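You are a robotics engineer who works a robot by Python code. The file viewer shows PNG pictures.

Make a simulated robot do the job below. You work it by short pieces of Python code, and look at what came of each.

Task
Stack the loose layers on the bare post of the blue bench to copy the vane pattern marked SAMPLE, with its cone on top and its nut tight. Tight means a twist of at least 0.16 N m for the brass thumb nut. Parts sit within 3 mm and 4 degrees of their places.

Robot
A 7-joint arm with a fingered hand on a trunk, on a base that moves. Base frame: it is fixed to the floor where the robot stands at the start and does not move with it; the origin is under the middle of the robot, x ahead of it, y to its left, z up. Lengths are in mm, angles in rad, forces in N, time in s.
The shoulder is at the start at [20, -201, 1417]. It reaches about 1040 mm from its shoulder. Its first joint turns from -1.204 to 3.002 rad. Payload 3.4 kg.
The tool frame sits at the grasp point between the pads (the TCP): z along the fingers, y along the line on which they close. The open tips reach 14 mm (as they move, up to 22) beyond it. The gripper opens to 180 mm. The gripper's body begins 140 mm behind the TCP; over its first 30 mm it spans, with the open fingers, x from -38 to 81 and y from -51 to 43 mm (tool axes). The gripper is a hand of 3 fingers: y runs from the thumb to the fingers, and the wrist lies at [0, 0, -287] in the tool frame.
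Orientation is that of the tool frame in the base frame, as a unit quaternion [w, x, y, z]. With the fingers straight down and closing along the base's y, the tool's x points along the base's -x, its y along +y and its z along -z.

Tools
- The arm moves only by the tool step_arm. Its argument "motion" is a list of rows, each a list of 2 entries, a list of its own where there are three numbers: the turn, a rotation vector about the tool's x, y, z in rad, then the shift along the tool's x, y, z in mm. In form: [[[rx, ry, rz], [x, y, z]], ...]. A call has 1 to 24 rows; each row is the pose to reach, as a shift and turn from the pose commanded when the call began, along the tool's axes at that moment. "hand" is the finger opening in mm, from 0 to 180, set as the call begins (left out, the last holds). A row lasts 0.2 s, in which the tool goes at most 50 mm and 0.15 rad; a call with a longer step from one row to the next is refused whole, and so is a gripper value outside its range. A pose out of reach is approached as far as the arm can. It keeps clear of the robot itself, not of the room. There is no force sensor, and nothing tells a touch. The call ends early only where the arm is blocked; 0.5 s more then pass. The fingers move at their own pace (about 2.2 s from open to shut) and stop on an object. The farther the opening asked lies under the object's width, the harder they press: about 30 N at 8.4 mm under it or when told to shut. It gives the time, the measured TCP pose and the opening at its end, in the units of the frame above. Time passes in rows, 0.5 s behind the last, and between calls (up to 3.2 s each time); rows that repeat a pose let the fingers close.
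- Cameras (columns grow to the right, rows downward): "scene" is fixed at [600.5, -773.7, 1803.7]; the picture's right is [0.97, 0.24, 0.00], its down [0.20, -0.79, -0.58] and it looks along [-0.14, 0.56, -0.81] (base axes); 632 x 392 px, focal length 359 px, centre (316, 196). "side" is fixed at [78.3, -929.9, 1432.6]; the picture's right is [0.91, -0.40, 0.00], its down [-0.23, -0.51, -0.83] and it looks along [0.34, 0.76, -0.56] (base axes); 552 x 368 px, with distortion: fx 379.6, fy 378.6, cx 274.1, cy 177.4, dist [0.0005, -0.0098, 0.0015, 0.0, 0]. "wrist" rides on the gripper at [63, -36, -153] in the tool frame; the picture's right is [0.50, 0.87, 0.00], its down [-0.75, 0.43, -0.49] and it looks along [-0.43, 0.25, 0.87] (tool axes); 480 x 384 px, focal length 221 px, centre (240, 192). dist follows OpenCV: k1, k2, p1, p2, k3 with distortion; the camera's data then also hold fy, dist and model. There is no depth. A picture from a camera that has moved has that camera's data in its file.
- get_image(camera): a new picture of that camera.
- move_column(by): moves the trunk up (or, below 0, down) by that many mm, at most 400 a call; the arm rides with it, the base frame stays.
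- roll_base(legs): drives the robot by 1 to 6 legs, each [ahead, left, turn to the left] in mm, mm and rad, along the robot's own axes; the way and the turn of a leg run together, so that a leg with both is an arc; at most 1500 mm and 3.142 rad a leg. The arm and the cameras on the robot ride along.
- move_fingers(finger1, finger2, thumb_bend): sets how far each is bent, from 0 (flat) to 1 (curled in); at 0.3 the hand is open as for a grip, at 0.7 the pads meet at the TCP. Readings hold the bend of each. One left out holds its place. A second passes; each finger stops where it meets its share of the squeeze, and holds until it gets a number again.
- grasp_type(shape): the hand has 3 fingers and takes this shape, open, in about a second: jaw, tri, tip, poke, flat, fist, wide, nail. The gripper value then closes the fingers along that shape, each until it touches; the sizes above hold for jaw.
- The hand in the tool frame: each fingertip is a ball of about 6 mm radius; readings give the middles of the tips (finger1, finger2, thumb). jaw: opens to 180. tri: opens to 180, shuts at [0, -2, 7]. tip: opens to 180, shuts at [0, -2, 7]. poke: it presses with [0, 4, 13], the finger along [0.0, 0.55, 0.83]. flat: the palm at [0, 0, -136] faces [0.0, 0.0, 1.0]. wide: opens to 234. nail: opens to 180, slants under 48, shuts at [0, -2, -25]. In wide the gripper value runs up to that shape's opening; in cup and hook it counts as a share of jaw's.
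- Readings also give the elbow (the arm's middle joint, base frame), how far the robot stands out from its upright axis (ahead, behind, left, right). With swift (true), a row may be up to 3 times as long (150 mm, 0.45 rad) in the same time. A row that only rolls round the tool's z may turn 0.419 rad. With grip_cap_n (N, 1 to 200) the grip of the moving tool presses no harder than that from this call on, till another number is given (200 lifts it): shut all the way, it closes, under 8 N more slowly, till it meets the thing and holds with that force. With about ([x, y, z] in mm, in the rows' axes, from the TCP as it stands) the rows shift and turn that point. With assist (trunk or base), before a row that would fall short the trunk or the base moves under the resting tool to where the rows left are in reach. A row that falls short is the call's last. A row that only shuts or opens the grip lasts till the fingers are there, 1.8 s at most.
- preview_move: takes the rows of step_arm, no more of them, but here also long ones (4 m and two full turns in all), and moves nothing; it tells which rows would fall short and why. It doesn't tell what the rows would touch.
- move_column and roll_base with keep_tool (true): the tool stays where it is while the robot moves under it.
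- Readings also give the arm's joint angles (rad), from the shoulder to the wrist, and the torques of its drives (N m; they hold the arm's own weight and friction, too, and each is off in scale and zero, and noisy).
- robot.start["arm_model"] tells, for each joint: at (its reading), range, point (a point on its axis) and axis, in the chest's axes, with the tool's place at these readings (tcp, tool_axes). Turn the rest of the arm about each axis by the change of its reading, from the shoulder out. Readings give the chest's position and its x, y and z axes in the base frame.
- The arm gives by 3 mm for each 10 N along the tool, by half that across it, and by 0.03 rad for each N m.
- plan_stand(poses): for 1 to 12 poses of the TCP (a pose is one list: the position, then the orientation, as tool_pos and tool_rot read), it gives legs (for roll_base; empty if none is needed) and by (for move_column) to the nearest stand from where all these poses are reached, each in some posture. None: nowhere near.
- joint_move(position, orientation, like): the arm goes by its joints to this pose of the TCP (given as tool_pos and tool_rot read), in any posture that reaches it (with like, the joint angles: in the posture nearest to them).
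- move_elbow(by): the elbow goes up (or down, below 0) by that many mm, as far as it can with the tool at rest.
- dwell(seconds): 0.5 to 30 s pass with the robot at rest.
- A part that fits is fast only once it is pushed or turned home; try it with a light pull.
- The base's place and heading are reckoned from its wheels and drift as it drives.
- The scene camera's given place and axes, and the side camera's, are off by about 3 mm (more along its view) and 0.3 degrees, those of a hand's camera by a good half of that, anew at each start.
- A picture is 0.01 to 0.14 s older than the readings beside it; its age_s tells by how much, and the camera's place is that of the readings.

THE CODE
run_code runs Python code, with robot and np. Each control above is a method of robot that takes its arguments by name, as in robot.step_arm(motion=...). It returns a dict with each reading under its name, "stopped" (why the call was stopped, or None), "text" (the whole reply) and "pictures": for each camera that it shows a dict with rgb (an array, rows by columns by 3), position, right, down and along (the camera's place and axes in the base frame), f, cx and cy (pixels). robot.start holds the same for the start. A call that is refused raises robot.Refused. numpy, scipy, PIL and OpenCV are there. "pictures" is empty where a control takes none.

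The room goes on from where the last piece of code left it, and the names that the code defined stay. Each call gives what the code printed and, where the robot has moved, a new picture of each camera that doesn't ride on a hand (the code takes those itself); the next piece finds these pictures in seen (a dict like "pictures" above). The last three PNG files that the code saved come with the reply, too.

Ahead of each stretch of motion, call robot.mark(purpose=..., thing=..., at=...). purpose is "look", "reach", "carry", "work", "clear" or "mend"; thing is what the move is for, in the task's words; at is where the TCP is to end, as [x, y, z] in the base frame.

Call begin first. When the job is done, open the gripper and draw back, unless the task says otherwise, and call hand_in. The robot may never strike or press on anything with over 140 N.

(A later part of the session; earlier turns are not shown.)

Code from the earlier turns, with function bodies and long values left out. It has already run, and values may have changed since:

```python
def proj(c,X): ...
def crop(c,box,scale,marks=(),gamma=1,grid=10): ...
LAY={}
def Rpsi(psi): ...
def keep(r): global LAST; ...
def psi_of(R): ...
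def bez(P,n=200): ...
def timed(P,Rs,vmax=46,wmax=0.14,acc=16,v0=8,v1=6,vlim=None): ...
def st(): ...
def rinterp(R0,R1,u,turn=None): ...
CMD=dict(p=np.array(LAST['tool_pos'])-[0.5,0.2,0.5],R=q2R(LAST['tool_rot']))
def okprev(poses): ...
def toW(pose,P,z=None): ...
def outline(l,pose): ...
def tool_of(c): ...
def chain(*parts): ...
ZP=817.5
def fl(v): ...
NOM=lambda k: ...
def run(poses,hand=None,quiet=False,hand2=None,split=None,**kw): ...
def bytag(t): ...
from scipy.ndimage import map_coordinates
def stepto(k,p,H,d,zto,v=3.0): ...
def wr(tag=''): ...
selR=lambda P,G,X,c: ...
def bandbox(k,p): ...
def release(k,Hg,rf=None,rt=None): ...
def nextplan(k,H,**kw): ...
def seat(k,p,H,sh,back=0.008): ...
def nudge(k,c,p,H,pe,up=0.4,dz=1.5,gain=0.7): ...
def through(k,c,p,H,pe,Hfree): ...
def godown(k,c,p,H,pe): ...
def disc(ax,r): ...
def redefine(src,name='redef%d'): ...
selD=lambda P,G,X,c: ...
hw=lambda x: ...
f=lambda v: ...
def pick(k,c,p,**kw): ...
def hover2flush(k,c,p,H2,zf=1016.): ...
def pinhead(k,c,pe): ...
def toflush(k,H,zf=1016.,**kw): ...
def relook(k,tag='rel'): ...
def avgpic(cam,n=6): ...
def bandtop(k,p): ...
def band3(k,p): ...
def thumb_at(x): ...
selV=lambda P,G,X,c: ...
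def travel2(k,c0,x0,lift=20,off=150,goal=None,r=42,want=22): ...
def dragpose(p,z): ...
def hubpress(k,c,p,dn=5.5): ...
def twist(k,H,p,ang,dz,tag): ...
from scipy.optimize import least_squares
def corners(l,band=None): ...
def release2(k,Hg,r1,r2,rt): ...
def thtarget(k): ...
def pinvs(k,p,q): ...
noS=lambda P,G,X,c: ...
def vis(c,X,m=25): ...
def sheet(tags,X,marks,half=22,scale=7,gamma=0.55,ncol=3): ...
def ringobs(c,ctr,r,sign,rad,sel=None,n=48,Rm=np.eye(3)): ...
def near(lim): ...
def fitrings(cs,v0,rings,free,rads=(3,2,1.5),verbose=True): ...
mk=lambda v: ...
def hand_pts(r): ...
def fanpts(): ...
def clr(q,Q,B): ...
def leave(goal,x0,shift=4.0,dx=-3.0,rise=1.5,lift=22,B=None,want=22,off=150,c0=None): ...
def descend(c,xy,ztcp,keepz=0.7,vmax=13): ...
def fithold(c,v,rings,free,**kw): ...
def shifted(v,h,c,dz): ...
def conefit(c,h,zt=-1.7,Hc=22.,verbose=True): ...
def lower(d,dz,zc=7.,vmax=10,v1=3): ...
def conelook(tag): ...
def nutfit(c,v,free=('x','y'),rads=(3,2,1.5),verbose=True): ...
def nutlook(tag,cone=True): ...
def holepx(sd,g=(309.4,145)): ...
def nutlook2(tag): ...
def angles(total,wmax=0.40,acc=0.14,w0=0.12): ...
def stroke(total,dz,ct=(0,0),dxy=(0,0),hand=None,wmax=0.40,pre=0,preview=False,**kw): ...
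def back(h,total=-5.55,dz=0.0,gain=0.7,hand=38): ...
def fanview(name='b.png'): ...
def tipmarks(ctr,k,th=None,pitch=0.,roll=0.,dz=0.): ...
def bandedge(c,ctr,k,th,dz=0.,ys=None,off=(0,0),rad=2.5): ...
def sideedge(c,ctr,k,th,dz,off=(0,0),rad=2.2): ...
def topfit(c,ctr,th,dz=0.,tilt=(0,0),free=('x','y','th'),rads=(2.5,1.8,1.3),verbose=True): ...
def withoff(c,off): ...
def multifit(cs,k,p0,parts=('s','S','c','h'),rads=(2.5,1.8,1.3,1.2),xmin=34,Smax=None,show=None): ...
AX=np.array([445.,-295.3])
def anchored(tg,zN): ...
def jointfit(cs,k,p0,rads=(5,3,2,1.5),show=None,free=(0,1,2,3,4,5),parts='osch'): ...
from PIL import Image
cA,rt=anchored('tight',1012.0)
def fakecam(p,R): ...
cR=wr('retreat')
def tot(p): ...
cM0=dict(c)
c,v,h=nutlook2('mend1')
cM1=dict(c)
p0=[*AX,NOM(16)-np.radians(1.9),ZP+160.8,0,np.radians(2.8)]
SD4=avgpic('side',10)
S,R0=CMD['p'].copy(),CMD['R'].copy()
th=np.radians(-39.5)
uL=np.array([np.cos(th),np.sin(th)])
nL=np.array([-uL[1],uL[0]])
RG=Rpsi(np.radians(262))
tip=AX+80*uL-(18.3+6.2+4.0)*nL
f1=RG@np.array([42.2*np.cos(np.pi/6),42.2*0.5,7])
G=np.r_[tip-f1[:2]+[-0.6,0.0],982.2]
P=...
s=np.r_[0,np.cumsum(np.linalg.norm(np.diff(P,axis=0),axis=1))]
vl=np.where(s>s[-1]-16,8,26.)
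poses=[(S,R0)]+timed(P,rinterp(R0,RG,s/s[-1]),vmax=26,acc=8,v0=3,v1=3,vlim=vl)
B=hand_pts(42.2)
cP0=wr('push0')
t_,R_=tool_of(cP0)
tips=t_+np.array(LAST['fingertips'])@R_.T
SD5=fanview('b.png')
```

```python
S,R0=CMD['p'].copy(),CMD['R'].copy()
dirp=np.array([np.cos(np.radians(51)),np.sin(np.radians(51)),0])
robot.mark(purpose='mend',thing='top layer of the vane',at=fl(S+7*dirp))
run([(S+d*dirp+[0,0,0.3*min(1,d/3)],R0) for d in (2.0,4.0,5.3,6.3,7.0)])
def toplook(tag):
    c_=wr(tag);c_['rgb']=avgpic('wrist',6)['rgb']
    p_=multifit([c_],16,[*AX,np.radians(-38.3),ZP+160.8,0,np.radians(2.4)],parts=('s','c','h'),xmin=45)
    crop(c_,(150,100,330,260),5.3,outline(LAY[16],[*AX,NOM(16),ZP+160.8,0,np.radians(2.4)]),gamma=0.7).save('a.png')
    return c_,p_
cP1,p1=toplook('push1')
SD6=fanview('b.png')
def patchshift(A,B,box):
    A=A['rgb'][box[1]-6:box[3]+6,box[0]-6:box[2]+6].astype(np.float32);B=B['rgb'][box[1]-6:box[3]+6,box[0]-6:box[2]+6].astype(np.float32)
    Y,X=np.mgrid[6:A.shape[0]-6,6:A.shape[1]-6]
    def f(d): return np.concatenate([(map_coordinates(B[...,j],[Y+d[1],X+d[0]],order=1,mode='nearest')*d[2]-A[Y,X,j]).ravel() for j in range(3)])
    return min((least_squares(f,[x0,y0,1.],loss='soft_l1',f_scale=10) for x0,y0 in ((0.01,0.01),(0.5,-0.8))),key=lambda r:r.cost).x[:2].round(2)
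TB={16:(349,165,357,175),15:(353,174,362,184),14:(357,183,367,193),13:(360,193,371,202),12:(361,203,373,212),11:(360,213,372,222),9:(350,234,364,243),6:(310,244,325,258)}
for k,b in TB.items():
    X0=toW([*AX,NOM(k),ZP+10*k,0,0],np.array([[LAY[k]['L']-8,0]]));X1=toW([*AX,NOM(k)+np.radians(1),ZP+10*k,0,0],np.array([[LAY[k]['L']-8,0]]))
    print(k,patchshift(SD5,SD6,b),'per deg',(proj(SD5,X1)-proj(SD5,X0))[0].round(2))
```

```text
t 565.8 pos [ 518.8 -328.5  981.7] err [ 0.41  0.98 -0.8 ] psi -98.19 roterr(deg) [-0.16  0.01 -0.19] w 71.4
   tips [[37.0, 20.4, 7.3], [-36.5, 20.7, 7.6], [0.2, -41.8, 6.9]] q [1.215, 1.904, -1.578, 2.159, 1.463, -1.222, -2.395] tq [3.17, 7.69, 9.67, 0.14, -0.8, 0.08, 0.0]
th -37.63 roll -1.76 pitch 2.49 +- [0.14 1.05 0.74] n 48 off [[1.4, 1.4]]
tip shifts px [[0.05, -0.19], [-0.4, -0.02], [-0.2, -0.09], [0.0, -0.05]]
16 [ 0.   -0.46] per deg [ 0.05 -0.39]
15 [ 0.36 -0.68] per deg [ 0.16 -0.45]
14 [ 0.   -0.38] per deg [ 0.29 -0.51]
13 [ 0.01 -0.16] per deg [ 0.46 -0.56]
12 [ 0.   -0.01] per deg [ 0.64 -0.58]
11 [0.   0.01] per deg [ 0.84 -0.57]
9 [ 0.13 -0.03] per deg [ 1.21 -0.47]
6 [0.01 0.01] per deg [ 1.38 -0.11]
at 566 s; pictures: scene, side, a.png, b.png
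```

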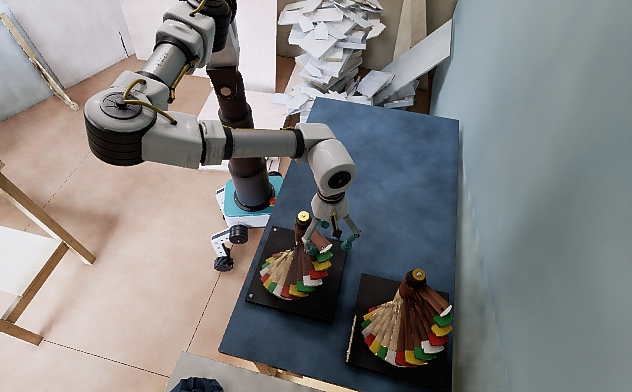

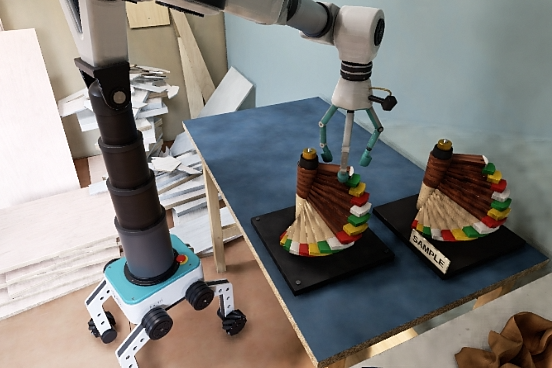

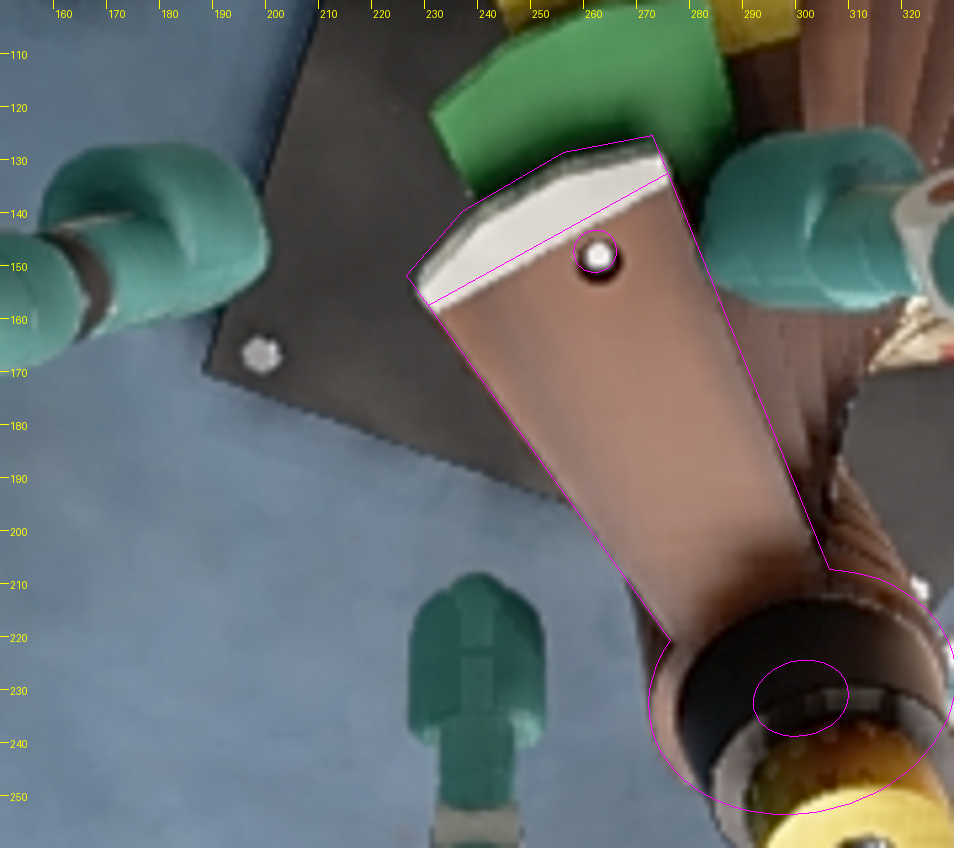

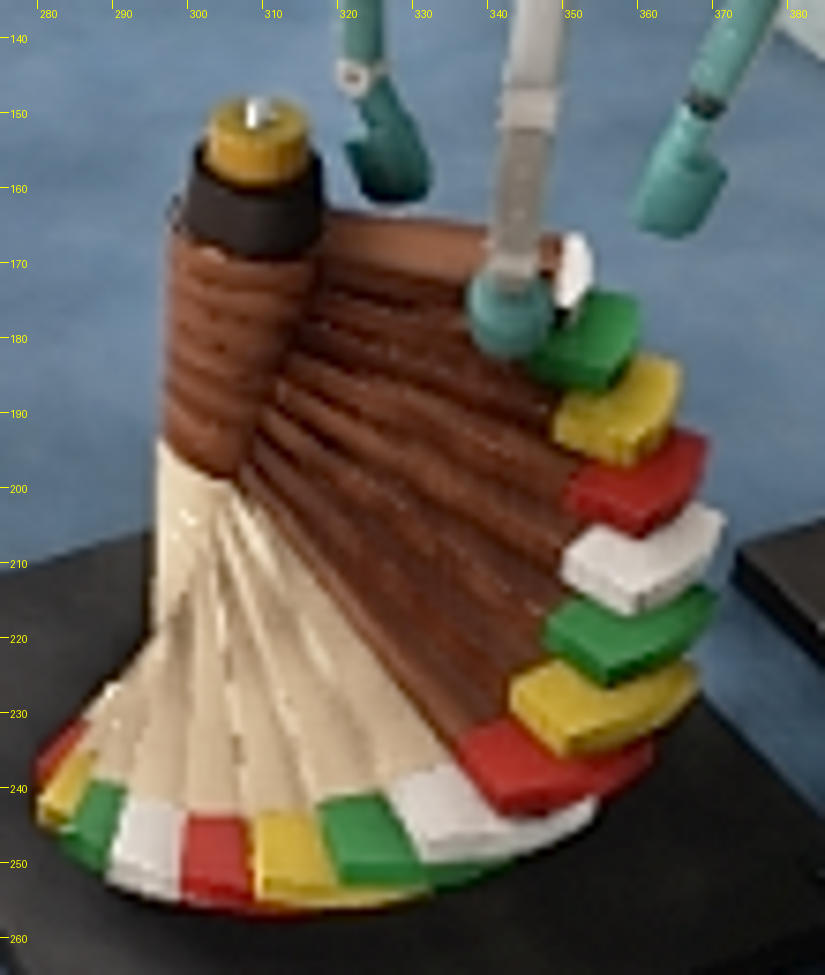

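```python
S,R0=CMD['p'].copy(),CMD['R'].copy()
G=np.array([443.7,-295.8,1016.1]);RG=Rpsi(np.radians(276))
S1=S+0.7*dirp;S2=S-2.5*dirp+[0,0,6]
P=chain(bez([S1,S1-3*dirp,S2],10),bez([S2,S2+[0,0,62],G+[0,0,42],G+[0,0,10]],150),np.linspace(G+[0,0,10],G,11))
s=np.r_[0,np.cumsum(np.linalg.norm(np.diff(P,axis=0),axis=1))];u=np.clip((s-30)/(s[-1]-40),0,1);u=u*u*(3-2*u)
vl=np.where(s>s[-1]-10,8,26.)
poses=[(S1,R0)]*2+timed(P,rinterp(R0,RG,u),vmax=26,acc=7,v0=1.5,v1=3,vlim=vl)
ok=True
for q,Q in poses:
    X=q+B[:,:3]@Q.T;rho=np.hypot(*(X[:,:2]-AX).T)
    dn=np.hypot(np.maximum(rho-15,0),np.maximum(X[:,2]-1013.5,0))-B[:,3];dc=np.hypot(np.maximum(rho-24,0),np.maximum(X[:,2]-1000,0))-B[:,3]
    print(q.round(1),'nut %.0f cone %.0f'%(dn.min(),dc.min()));ok&=min(dn.min(),dc.min())>7
assert ok
robot.mark(purpose='mend',thing='brass thumb nut',at=fl(G))
run(poses)
c,v,h=nutlook2('mend2');cM2=dict(c)
SD7=fanview('b.png')
pa=multifit([cM2,SD7],16,[*AX,np.radians(-38),ZP+160.8,0,np.radians(2.4)],show='c.png')
for k,b in TB.items(): print(k,patchshift(SD4,SD7,b))
```

```text
[ 518.8 -328.9  982.5] nut 29 cone 20
[ 518.8 -328.9  982.5] nut 29 cone 20
[ 517.1 -331.1  985.2] nut 27 cone 18
[ 516.5 -331.3  995.2] nut 26 cone 17
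[ 513.3 -329.7 1010.4] nut 23 cone 17
[ 502.8 -324.6 1028.1] nut 17 cone 19
[ 485.1 -316.  1040.8] nut 16 cone 26
[ 464.9 -306.1 1044.6] nut 20 cone 30
[ 449.7 -298.7 1039.3] nut 23 cone 29
[ 443.9 -295.9 1029.2] nut 21 cone 22
[ 443.7 -295.8 1021.6] nut 20 cone 16
[ 443.7 -295.8 1016.1] nut 20 cone 13
t 568.8 pos [ 444.  -294.9 1014.1] err [ 0.3  0.9 -2. ] psi -84.0 roterr(deg) [0.15 0.17 0.  ] w 70.5
   tips [[36.2, 20.1, 7.7], [-36.5, 20.7, 7.6], [0.2, -41.8, 6.9]] q [1.234, 2.089, -1.555, 2.426, 1.461, -1.262, -2.562] tq [-1.78, 6.58, 7.85, -0.29, -0.91, 0.04, -0.06]
mend2 z 1012.6 h [ 0.03 -0.51  2.5 ] rt 14.46 stud px - nut px [0.31 2.12] err [-0.2   0.64 -0.97] tq [-1.78, 6.58, 7.85, -0.29, -0.91, 0.04, -0.06] w 70.5 J7 -2.562
tip shifts px [[0.26, -0.5], [-0.27, 0.04], [-0.0, -0.07], [0.01, -0.01]]
th -37.59 roll -1.23 pitch 3.15 +- [0.12 0.36 0.24] n 154 off [[0.7, 0.4], [0.4, -1.6]]
16 [ 0.03 -0.79]
15 [ 0.05 -0.45]
14 [ 0.2  -0.47]
13 [ 0.37 -0.76]
12 [ 0.03 -0.13]
11 [0.   0.05]
9 [0.2  0.01]
6 [0.2  0.08]
at 569 s; pictures: scene, side, a.png, b.png, c.png
```

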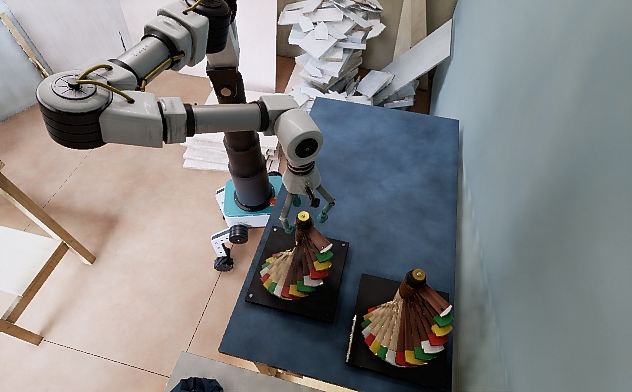

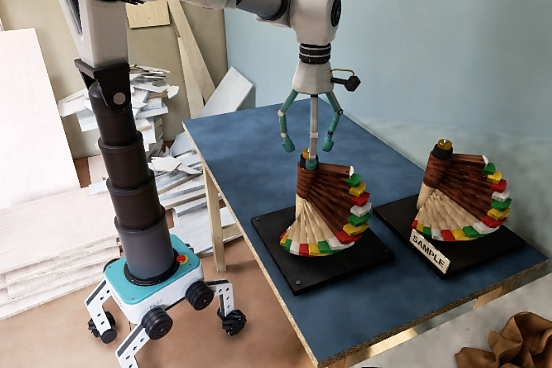

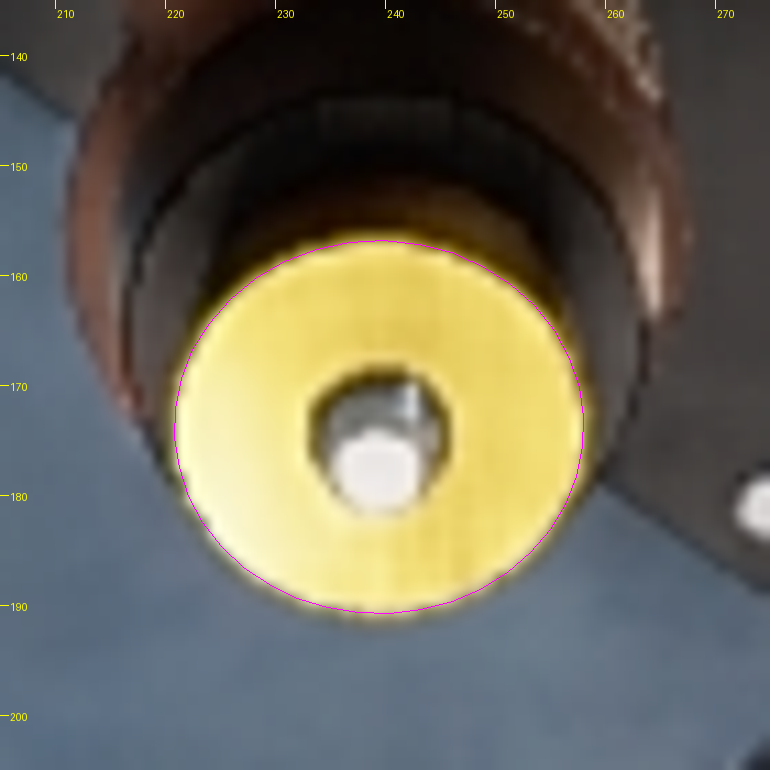

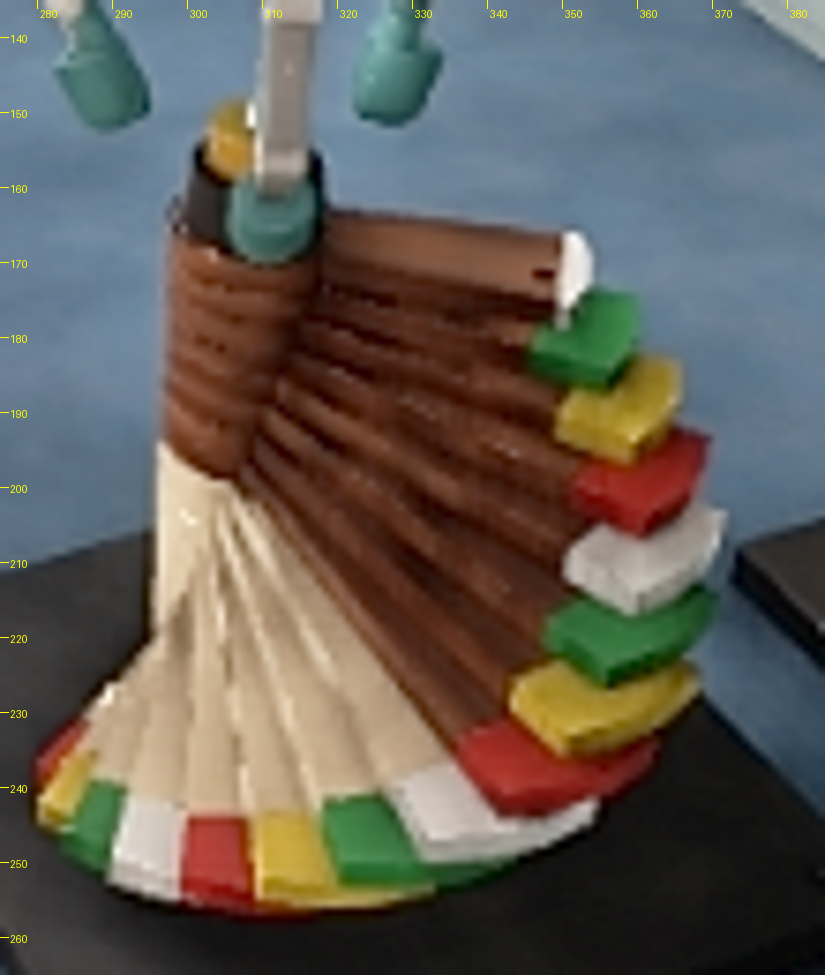

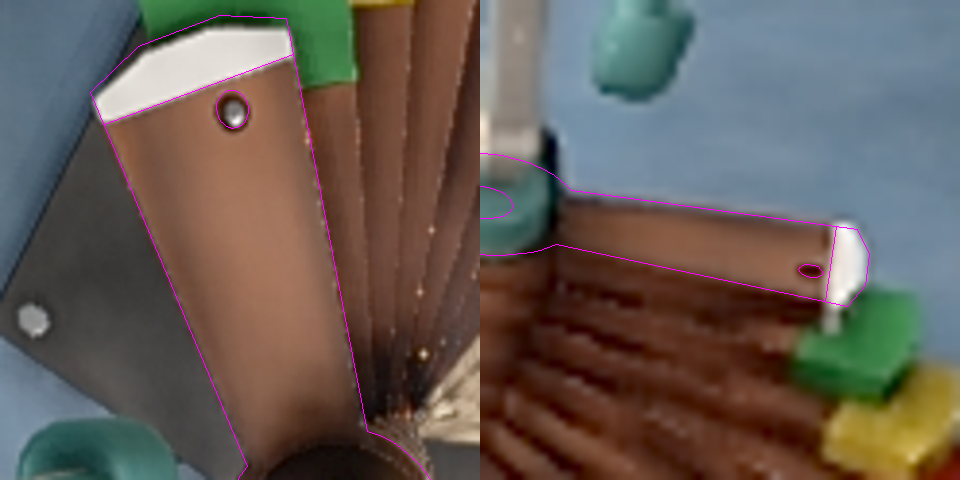

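```python
d=0.6*(CMD['R']@np.r_[h[:2]-[0.2,0.2],0])[:2]
robot.mark(purpose='work',thing='brass thumb nut',at=fl(CMD['p']))
stroke(3.9,0.5,dxy=d,hand=22,pre=4,wmax=0.36,grip_cap_n=25)
st()
c,v,h=nutlook2('mend3');cM3=dict(c)
SD8=fanview('b.png')
for k,b in TB.items(): print(k,patchshift(SD7,SD8,b))
```

```text
t 573.9 pos [ 446.7 -290.7 1012. ] err [ 2.59  4.95 -3.6 ] psi 52.57 roterr(deg) [0.1  0.05 0.02] w 24.4
   tips [[11.2, -6.4, 3.3], [-3.6, 19.0, 5.2], [0.4, -16.8, 4.9]] q [1.367, 2.08, -1.644, 2.424, 1.44, -1.326, 1.339] tq [-2.74, 9.12, 8.15, -2.32, -1.79, -2.46, 0.0]
mend3 z 1011.1 h [-0.52 -1.5   2.5 ] rt 14.91 stud px - nut px [-1.54  6.78] err [ 2.21  5.06 -2.  ] tq [-2.74, 9.12, 8.15, -2.32, -1.79, -2.46, 0.0] w 24.4 J7 1.339
tip shifts px [[0.05, -0.47], [-0.51, -0.06], [-0.26, -0.23], [0.01, 0.01]]
16 [0.01 0.01]
15 [ 0.02 -0.03]
14 [-0.25 -0.01]
13 [-0.12  0.01]
12 [-0.07 -0.09]
11 [-0.08 -0.24]
9 [-0.08 -0.11]
6 [-0.04 -0.04]
at 574 s; pictures: scene, side, a.png, c.png, b.png
```

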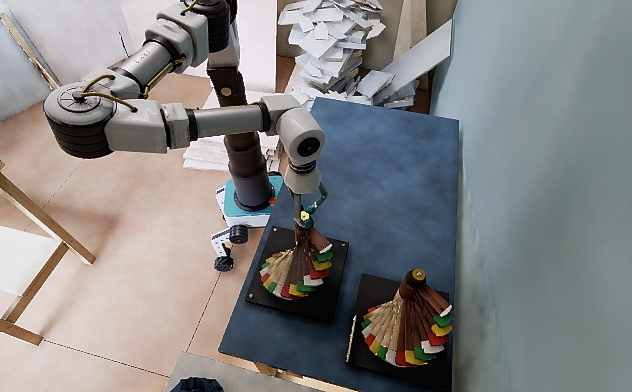

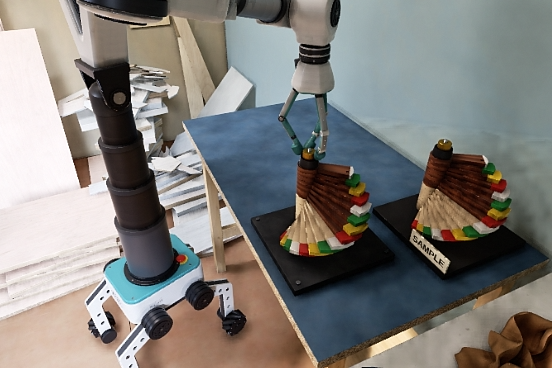

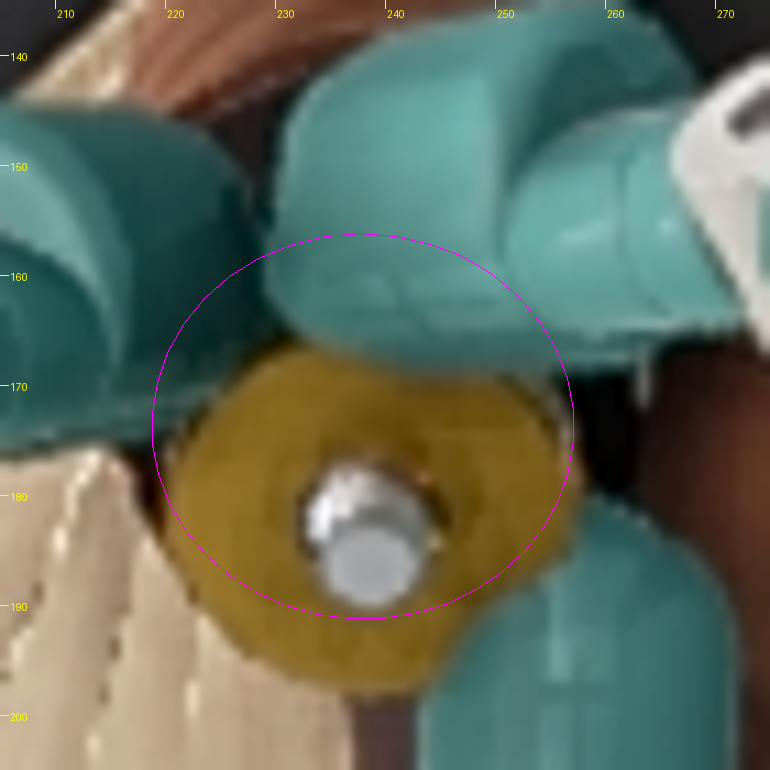

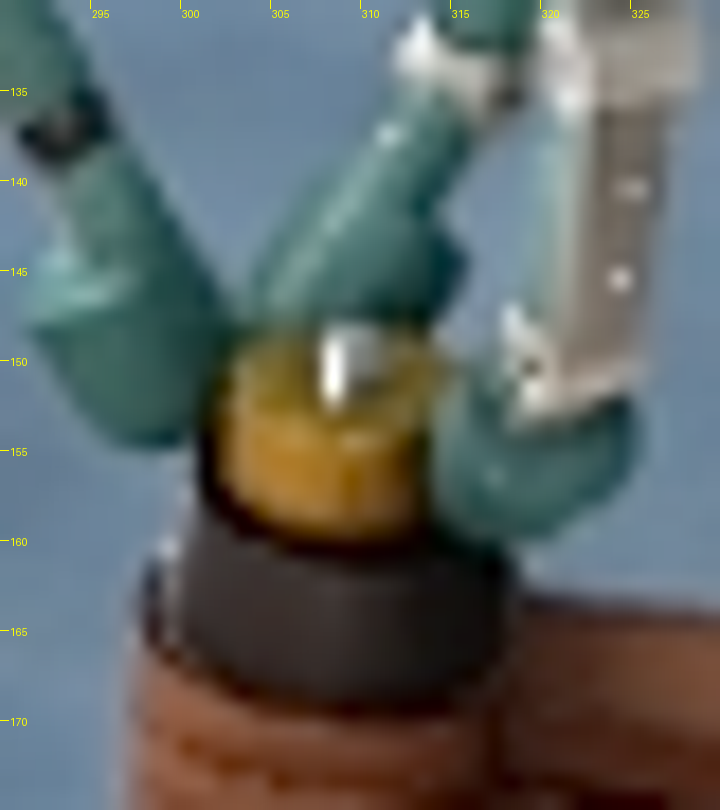

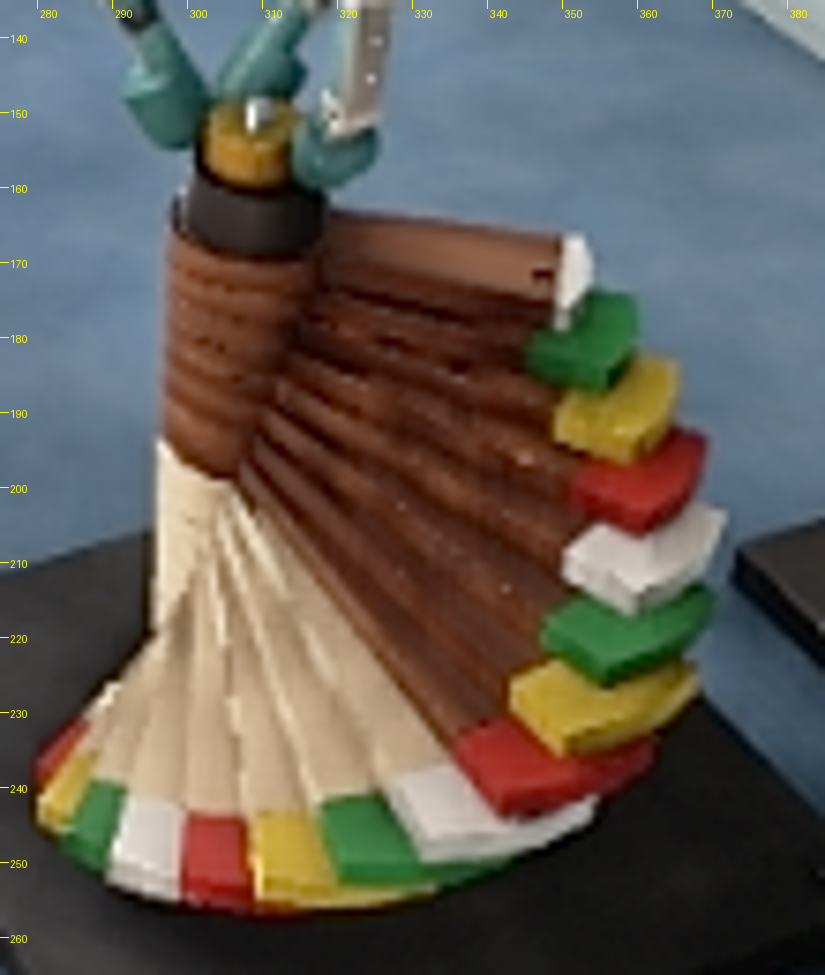

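```python
robot.mark(purpose='mend',thing='brass thumb nut',at=fl(CMD['p']))
run([(CMD['p'].copy(),CMD['R'].copy())],hand=40)
c,v,h=nutlook2('mend4')
```

```text
t 575.4 pos [ 445.3 -295.1 1014.1] err [ 1.19  0.55 -1.5 ] psi 52.46 roterr(deg) [-0.05  0.1  -0.08] w 40.4
   tips [[23.3, 13.2, 7.1], [-22.3, 13.8, 6.5], [-0.3, -25.9, 6.6]] q [1.367, 2.086, -1.639, 2.426, 1.442, -1.335, 1.337] tq [-1.31, 4.08, 8.25, 0.56, -0.83, -0.02, -0.04]
mend4 z 1012.2 h [-0.37  0.46  2.5 ] rt 14.55 stud px - nut px [-0.73  1.55] err [ 0.49  1.08 -0.92] tq [-1.31, 4.08, 8.25, 0.56, -0.83, -0.02, -0.04] w 40.4 J7 1.337
at 575 s; pictures: scene, side, a.png, c.png
```

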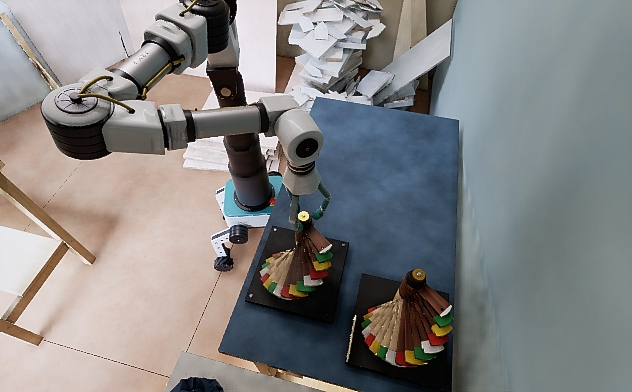

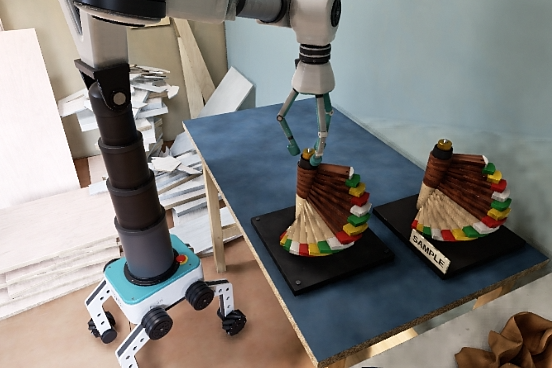

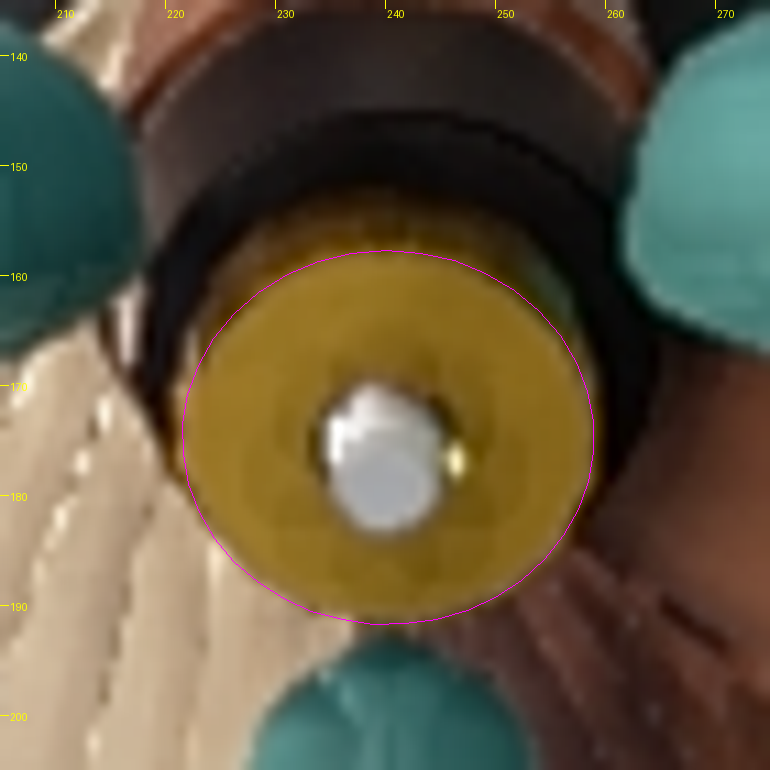

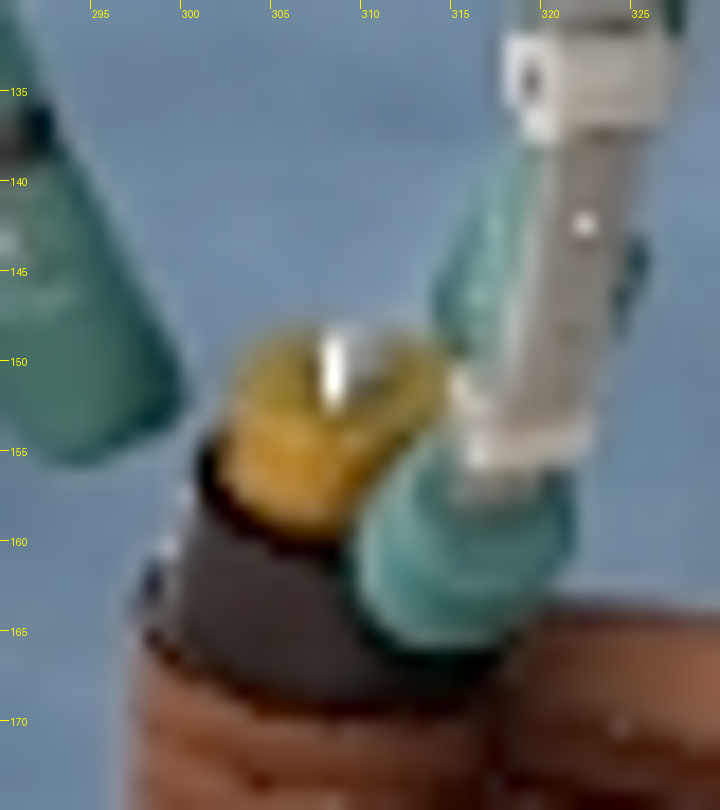

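```python
d=0.7*(CMD['R']@np.r_[h[:2]-[0.2,0.2],0])[:2]
robot.mark(purpose='work',thing='brass thumb nut',at=fl(CMD['p']))
stroke(0.42,0.0,dxy=d,hand=22,pre=2,wmax=0.2,grip_cap_n=25)
st()
c,v,h=nutlook2('mend5')
SD9=fanview('b.png')
for k,b in TB.items(): print(k,patchshift(SD7,SD9,b))
```

```text
t 577.7 pos [ 444.6 -295.7 1012.3] err [ 0.59  0.38 -3.3 ] psi 28.71 roterr(deg) [-0.25  0.05  0.23] w 26.6
   tips [[15.5, 3.8, 5.8], [-13.3, 11.9, 5.8], [-0.4, -16.9, 5.7]] q [1.401, 2.08, -1.681, 2.424, 1.419, -1.344, 1.756] tq [-0.56, 4.64, 8.73, -0.23, -1.48, -0.69, 0.13]
mend5 z 1011.4 h [-0.69  0.66  2.5 ] rt 14.39 stud px - nut px [-1.05  3.04] err [ 1.13  1.06 -1.68] tq [-0.56, 4.64, 8.73, -0.23, -1.48, -0.69, 0.13] w 26.6 J7 1.756
tip shifts px [[0.21, -0.45], [-0.56, -0.0], [-0.14, -0.07], [0.02, 0.01]]
16 [0.02 0.19]
15 [0.03 0.07]
14 [-0.16 -0.02]
13 [-0.02 -0.  ]
12 [0.05 0.05]
11 [-0.05 -0.03]
9 [-0.12 -0.09]
6 [0.01 0.01]
at 578 s; pictures: scene, side, a.png, c.png, b.png
```

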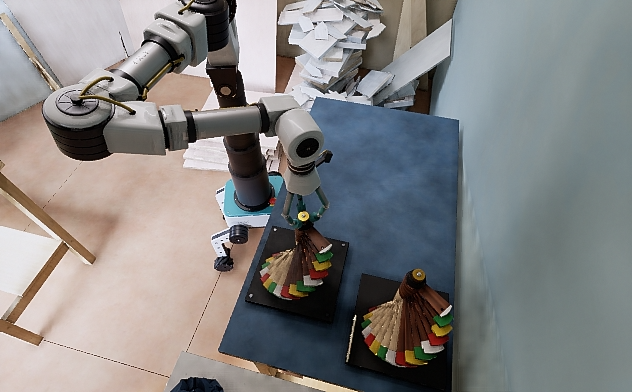

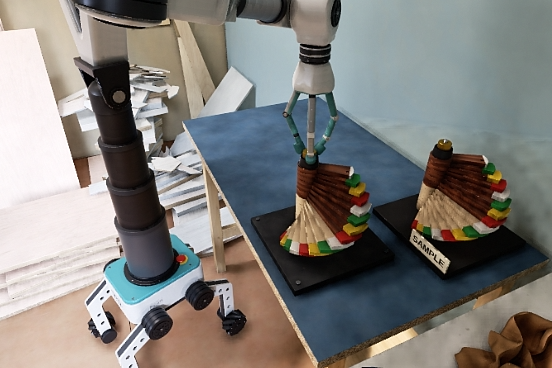

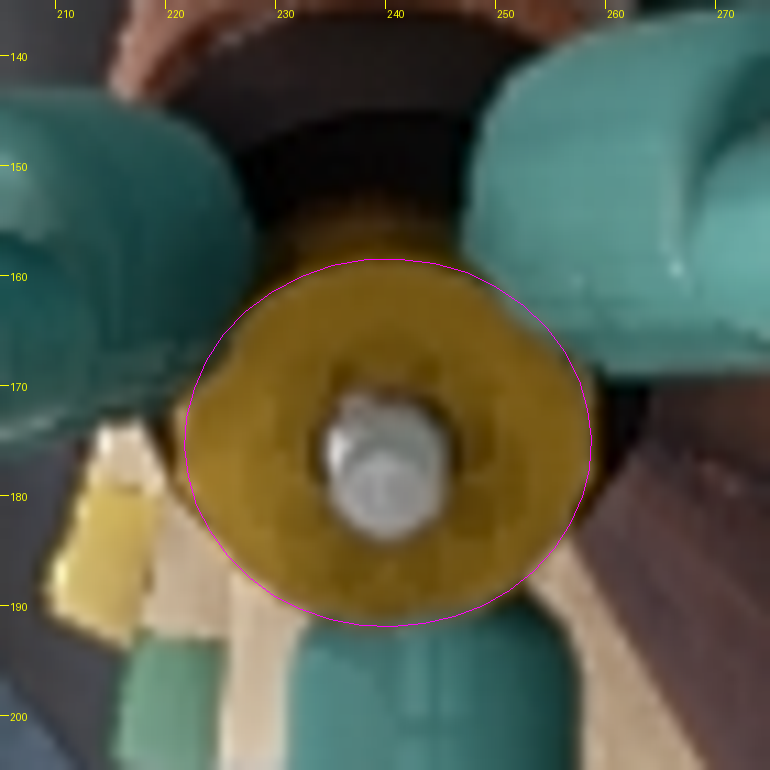

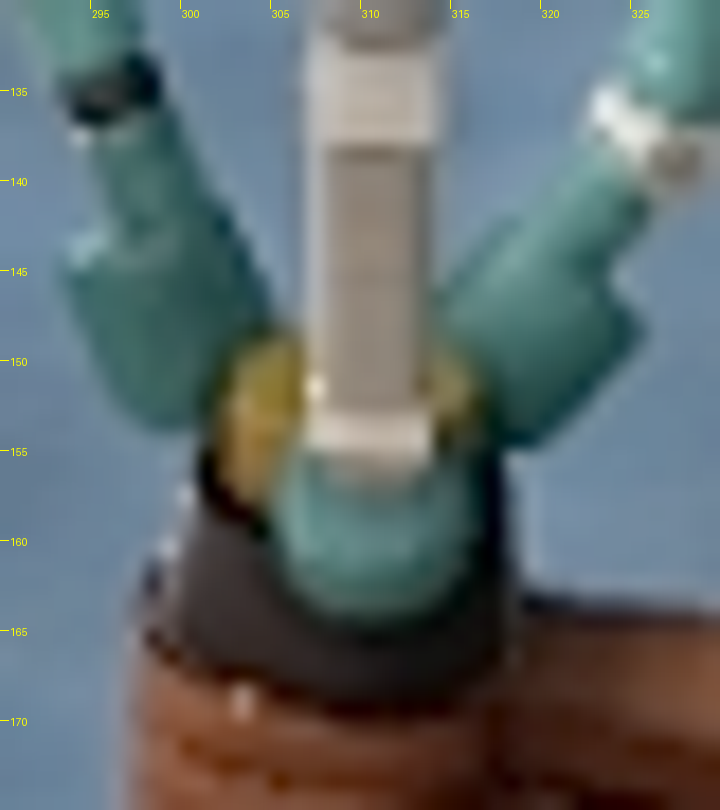

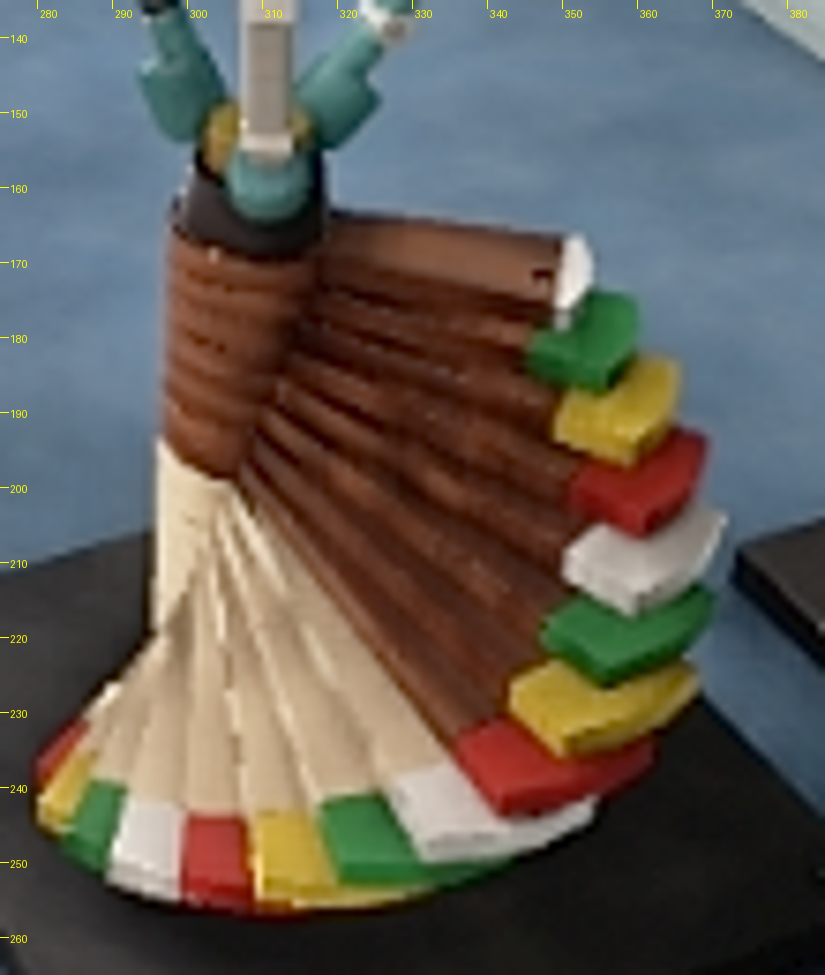

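```python
stroke(0.33,-0.5,wmax=0.2)
st()
c,v,h=nutlook2('mend6')
SD9=fanview('b.png')
for k,b in TB.items(): print(k,patchshift(SD7,SD9,b))
```

```text
t 579.0 pos [ 446.1 -294.2 1013.6] err [ 2.09  1.88 -2.5 ] psi 10.55 roterr(deg) [-0.13  0.22  0.98] w 26.0
   tips [[14.4, 2.3, 5.4], [-13.9, 13.3, 7.4], [-0.4, -16.9, 5.7]] q [1.391, 2.082, -1.655, 2.421, 1.442, -1.349, 2.068] tq [-1.72, 6.97, 8.92, -1.06, -1.17, -1.26, 0.42]
mend6 z 1012.1 h [-2.28  0.44  2.51] rt 14.51 stud px - nut px [-0.68  2.85] err [ 1.46  1.83 -1.52] tq [-1.72, 6.97, 8.92, -1.06, -1.17, -1.26, 0.42] w 26.0 J7 2.068
tip shifts px [[0.05, -0.45], [-0.64, 0.01], [-0.2, -0.08], [0.01, 0.01]]
16 [0.   0.19]
15 [ 0.07 -0.04]
14 [-0.16 -0.04]
13 [-0.24  0.13]
12 [0.02 0.06]
11 [-0.04 -0.1 ]
9 [-0.22 -0.09]
6 [0.01 0.01]
at 579 s; pictures: scene, side, a.png, c.png, b.png
```

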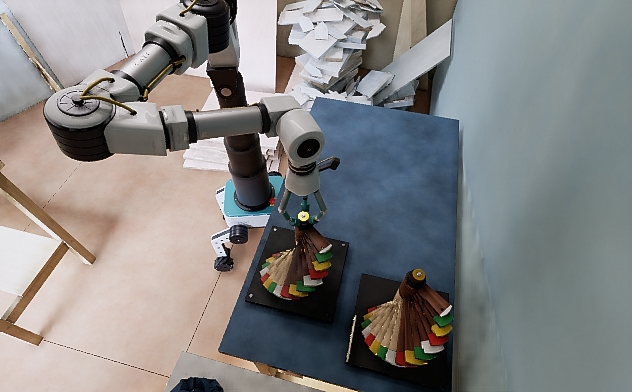

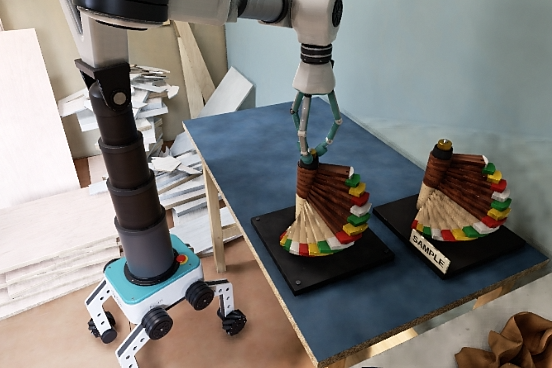

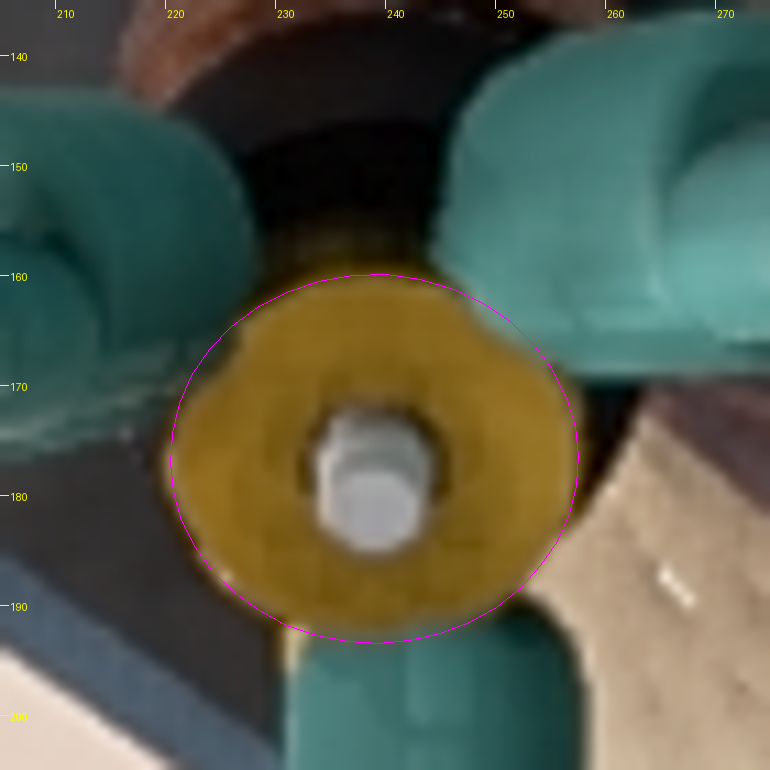

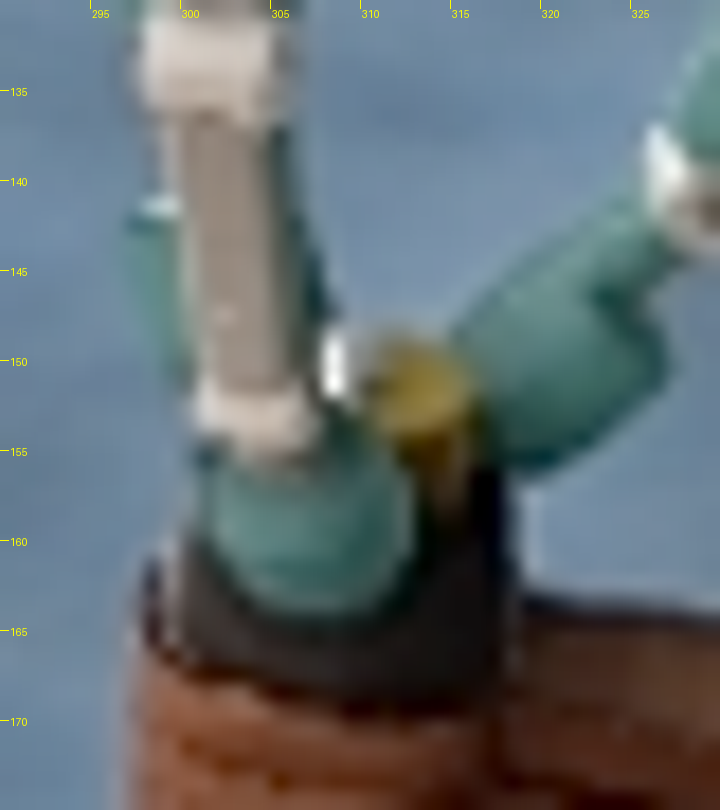

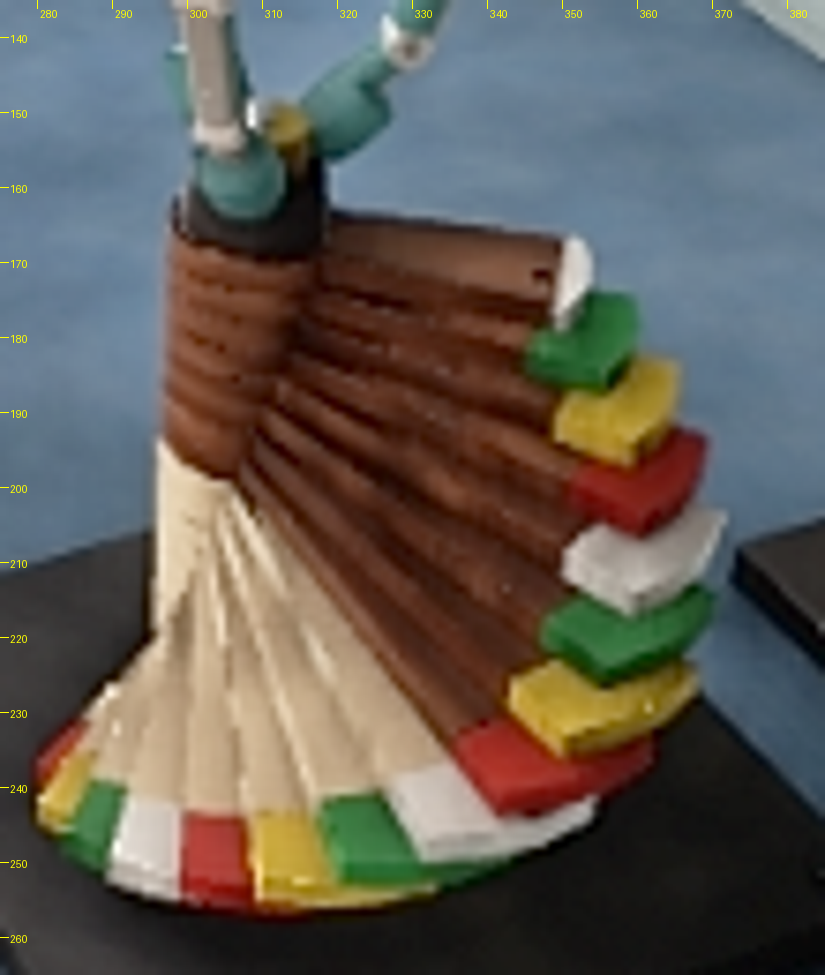

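```python
stroke(0.14,0.0,wmax=0.14)
st()
c,v,h=nutlook2('mend7')
SD9=fanview('b.png')
for k,b in TB.items(): print(k,patchshift(SD7,SD9,b))
```

```text
t 580.1 pos [ 446.5 -294.  1013.6] err [ 2.49  2.08 -2.5 ] psi 2.41 roterr(deg) [-0.23  0.11  0.85] w 25.8
   tips [[15.1, 1.0, 6.0], [-13.1, 14.2, 6.6], [-0.4, -16.9, 5.7]] q [1.386, 2.08, -1.653, 2.423, 1.438, -1.346, 2.213] tq [-2.12, 5.77, 8.62, -0.35, -0.86, -1.03, 0.47]
mend7 z 1011.9 h [-2.68  1.03  2.51] rt 14.58 stud px - nut px [-0.57  2.89] err [ 1.89  2.02 -1.67] tq [-2.12, 5.77, 8.62, -0.35, -0.86, -1.03, 0.47] w 25.8 J7 2.213
tip shifts px [[-0.01, -0.34], [-0.67, -0.02], [-0.23, -0.08], [0.0, 0.0]]
16 [-0.    0.39]
15 [0.02 0.24]
14 [-0.33 -0.  ]
13 [-0.18  0.17]
12 [ 0.06 -0.4 ]
11 [-0.17 -0.24]
9 [-0.15 -0.  ]
6 [-0.12 -0.04]
at 580 s; pictures: scene, side, a.png, c.png, b.png
```

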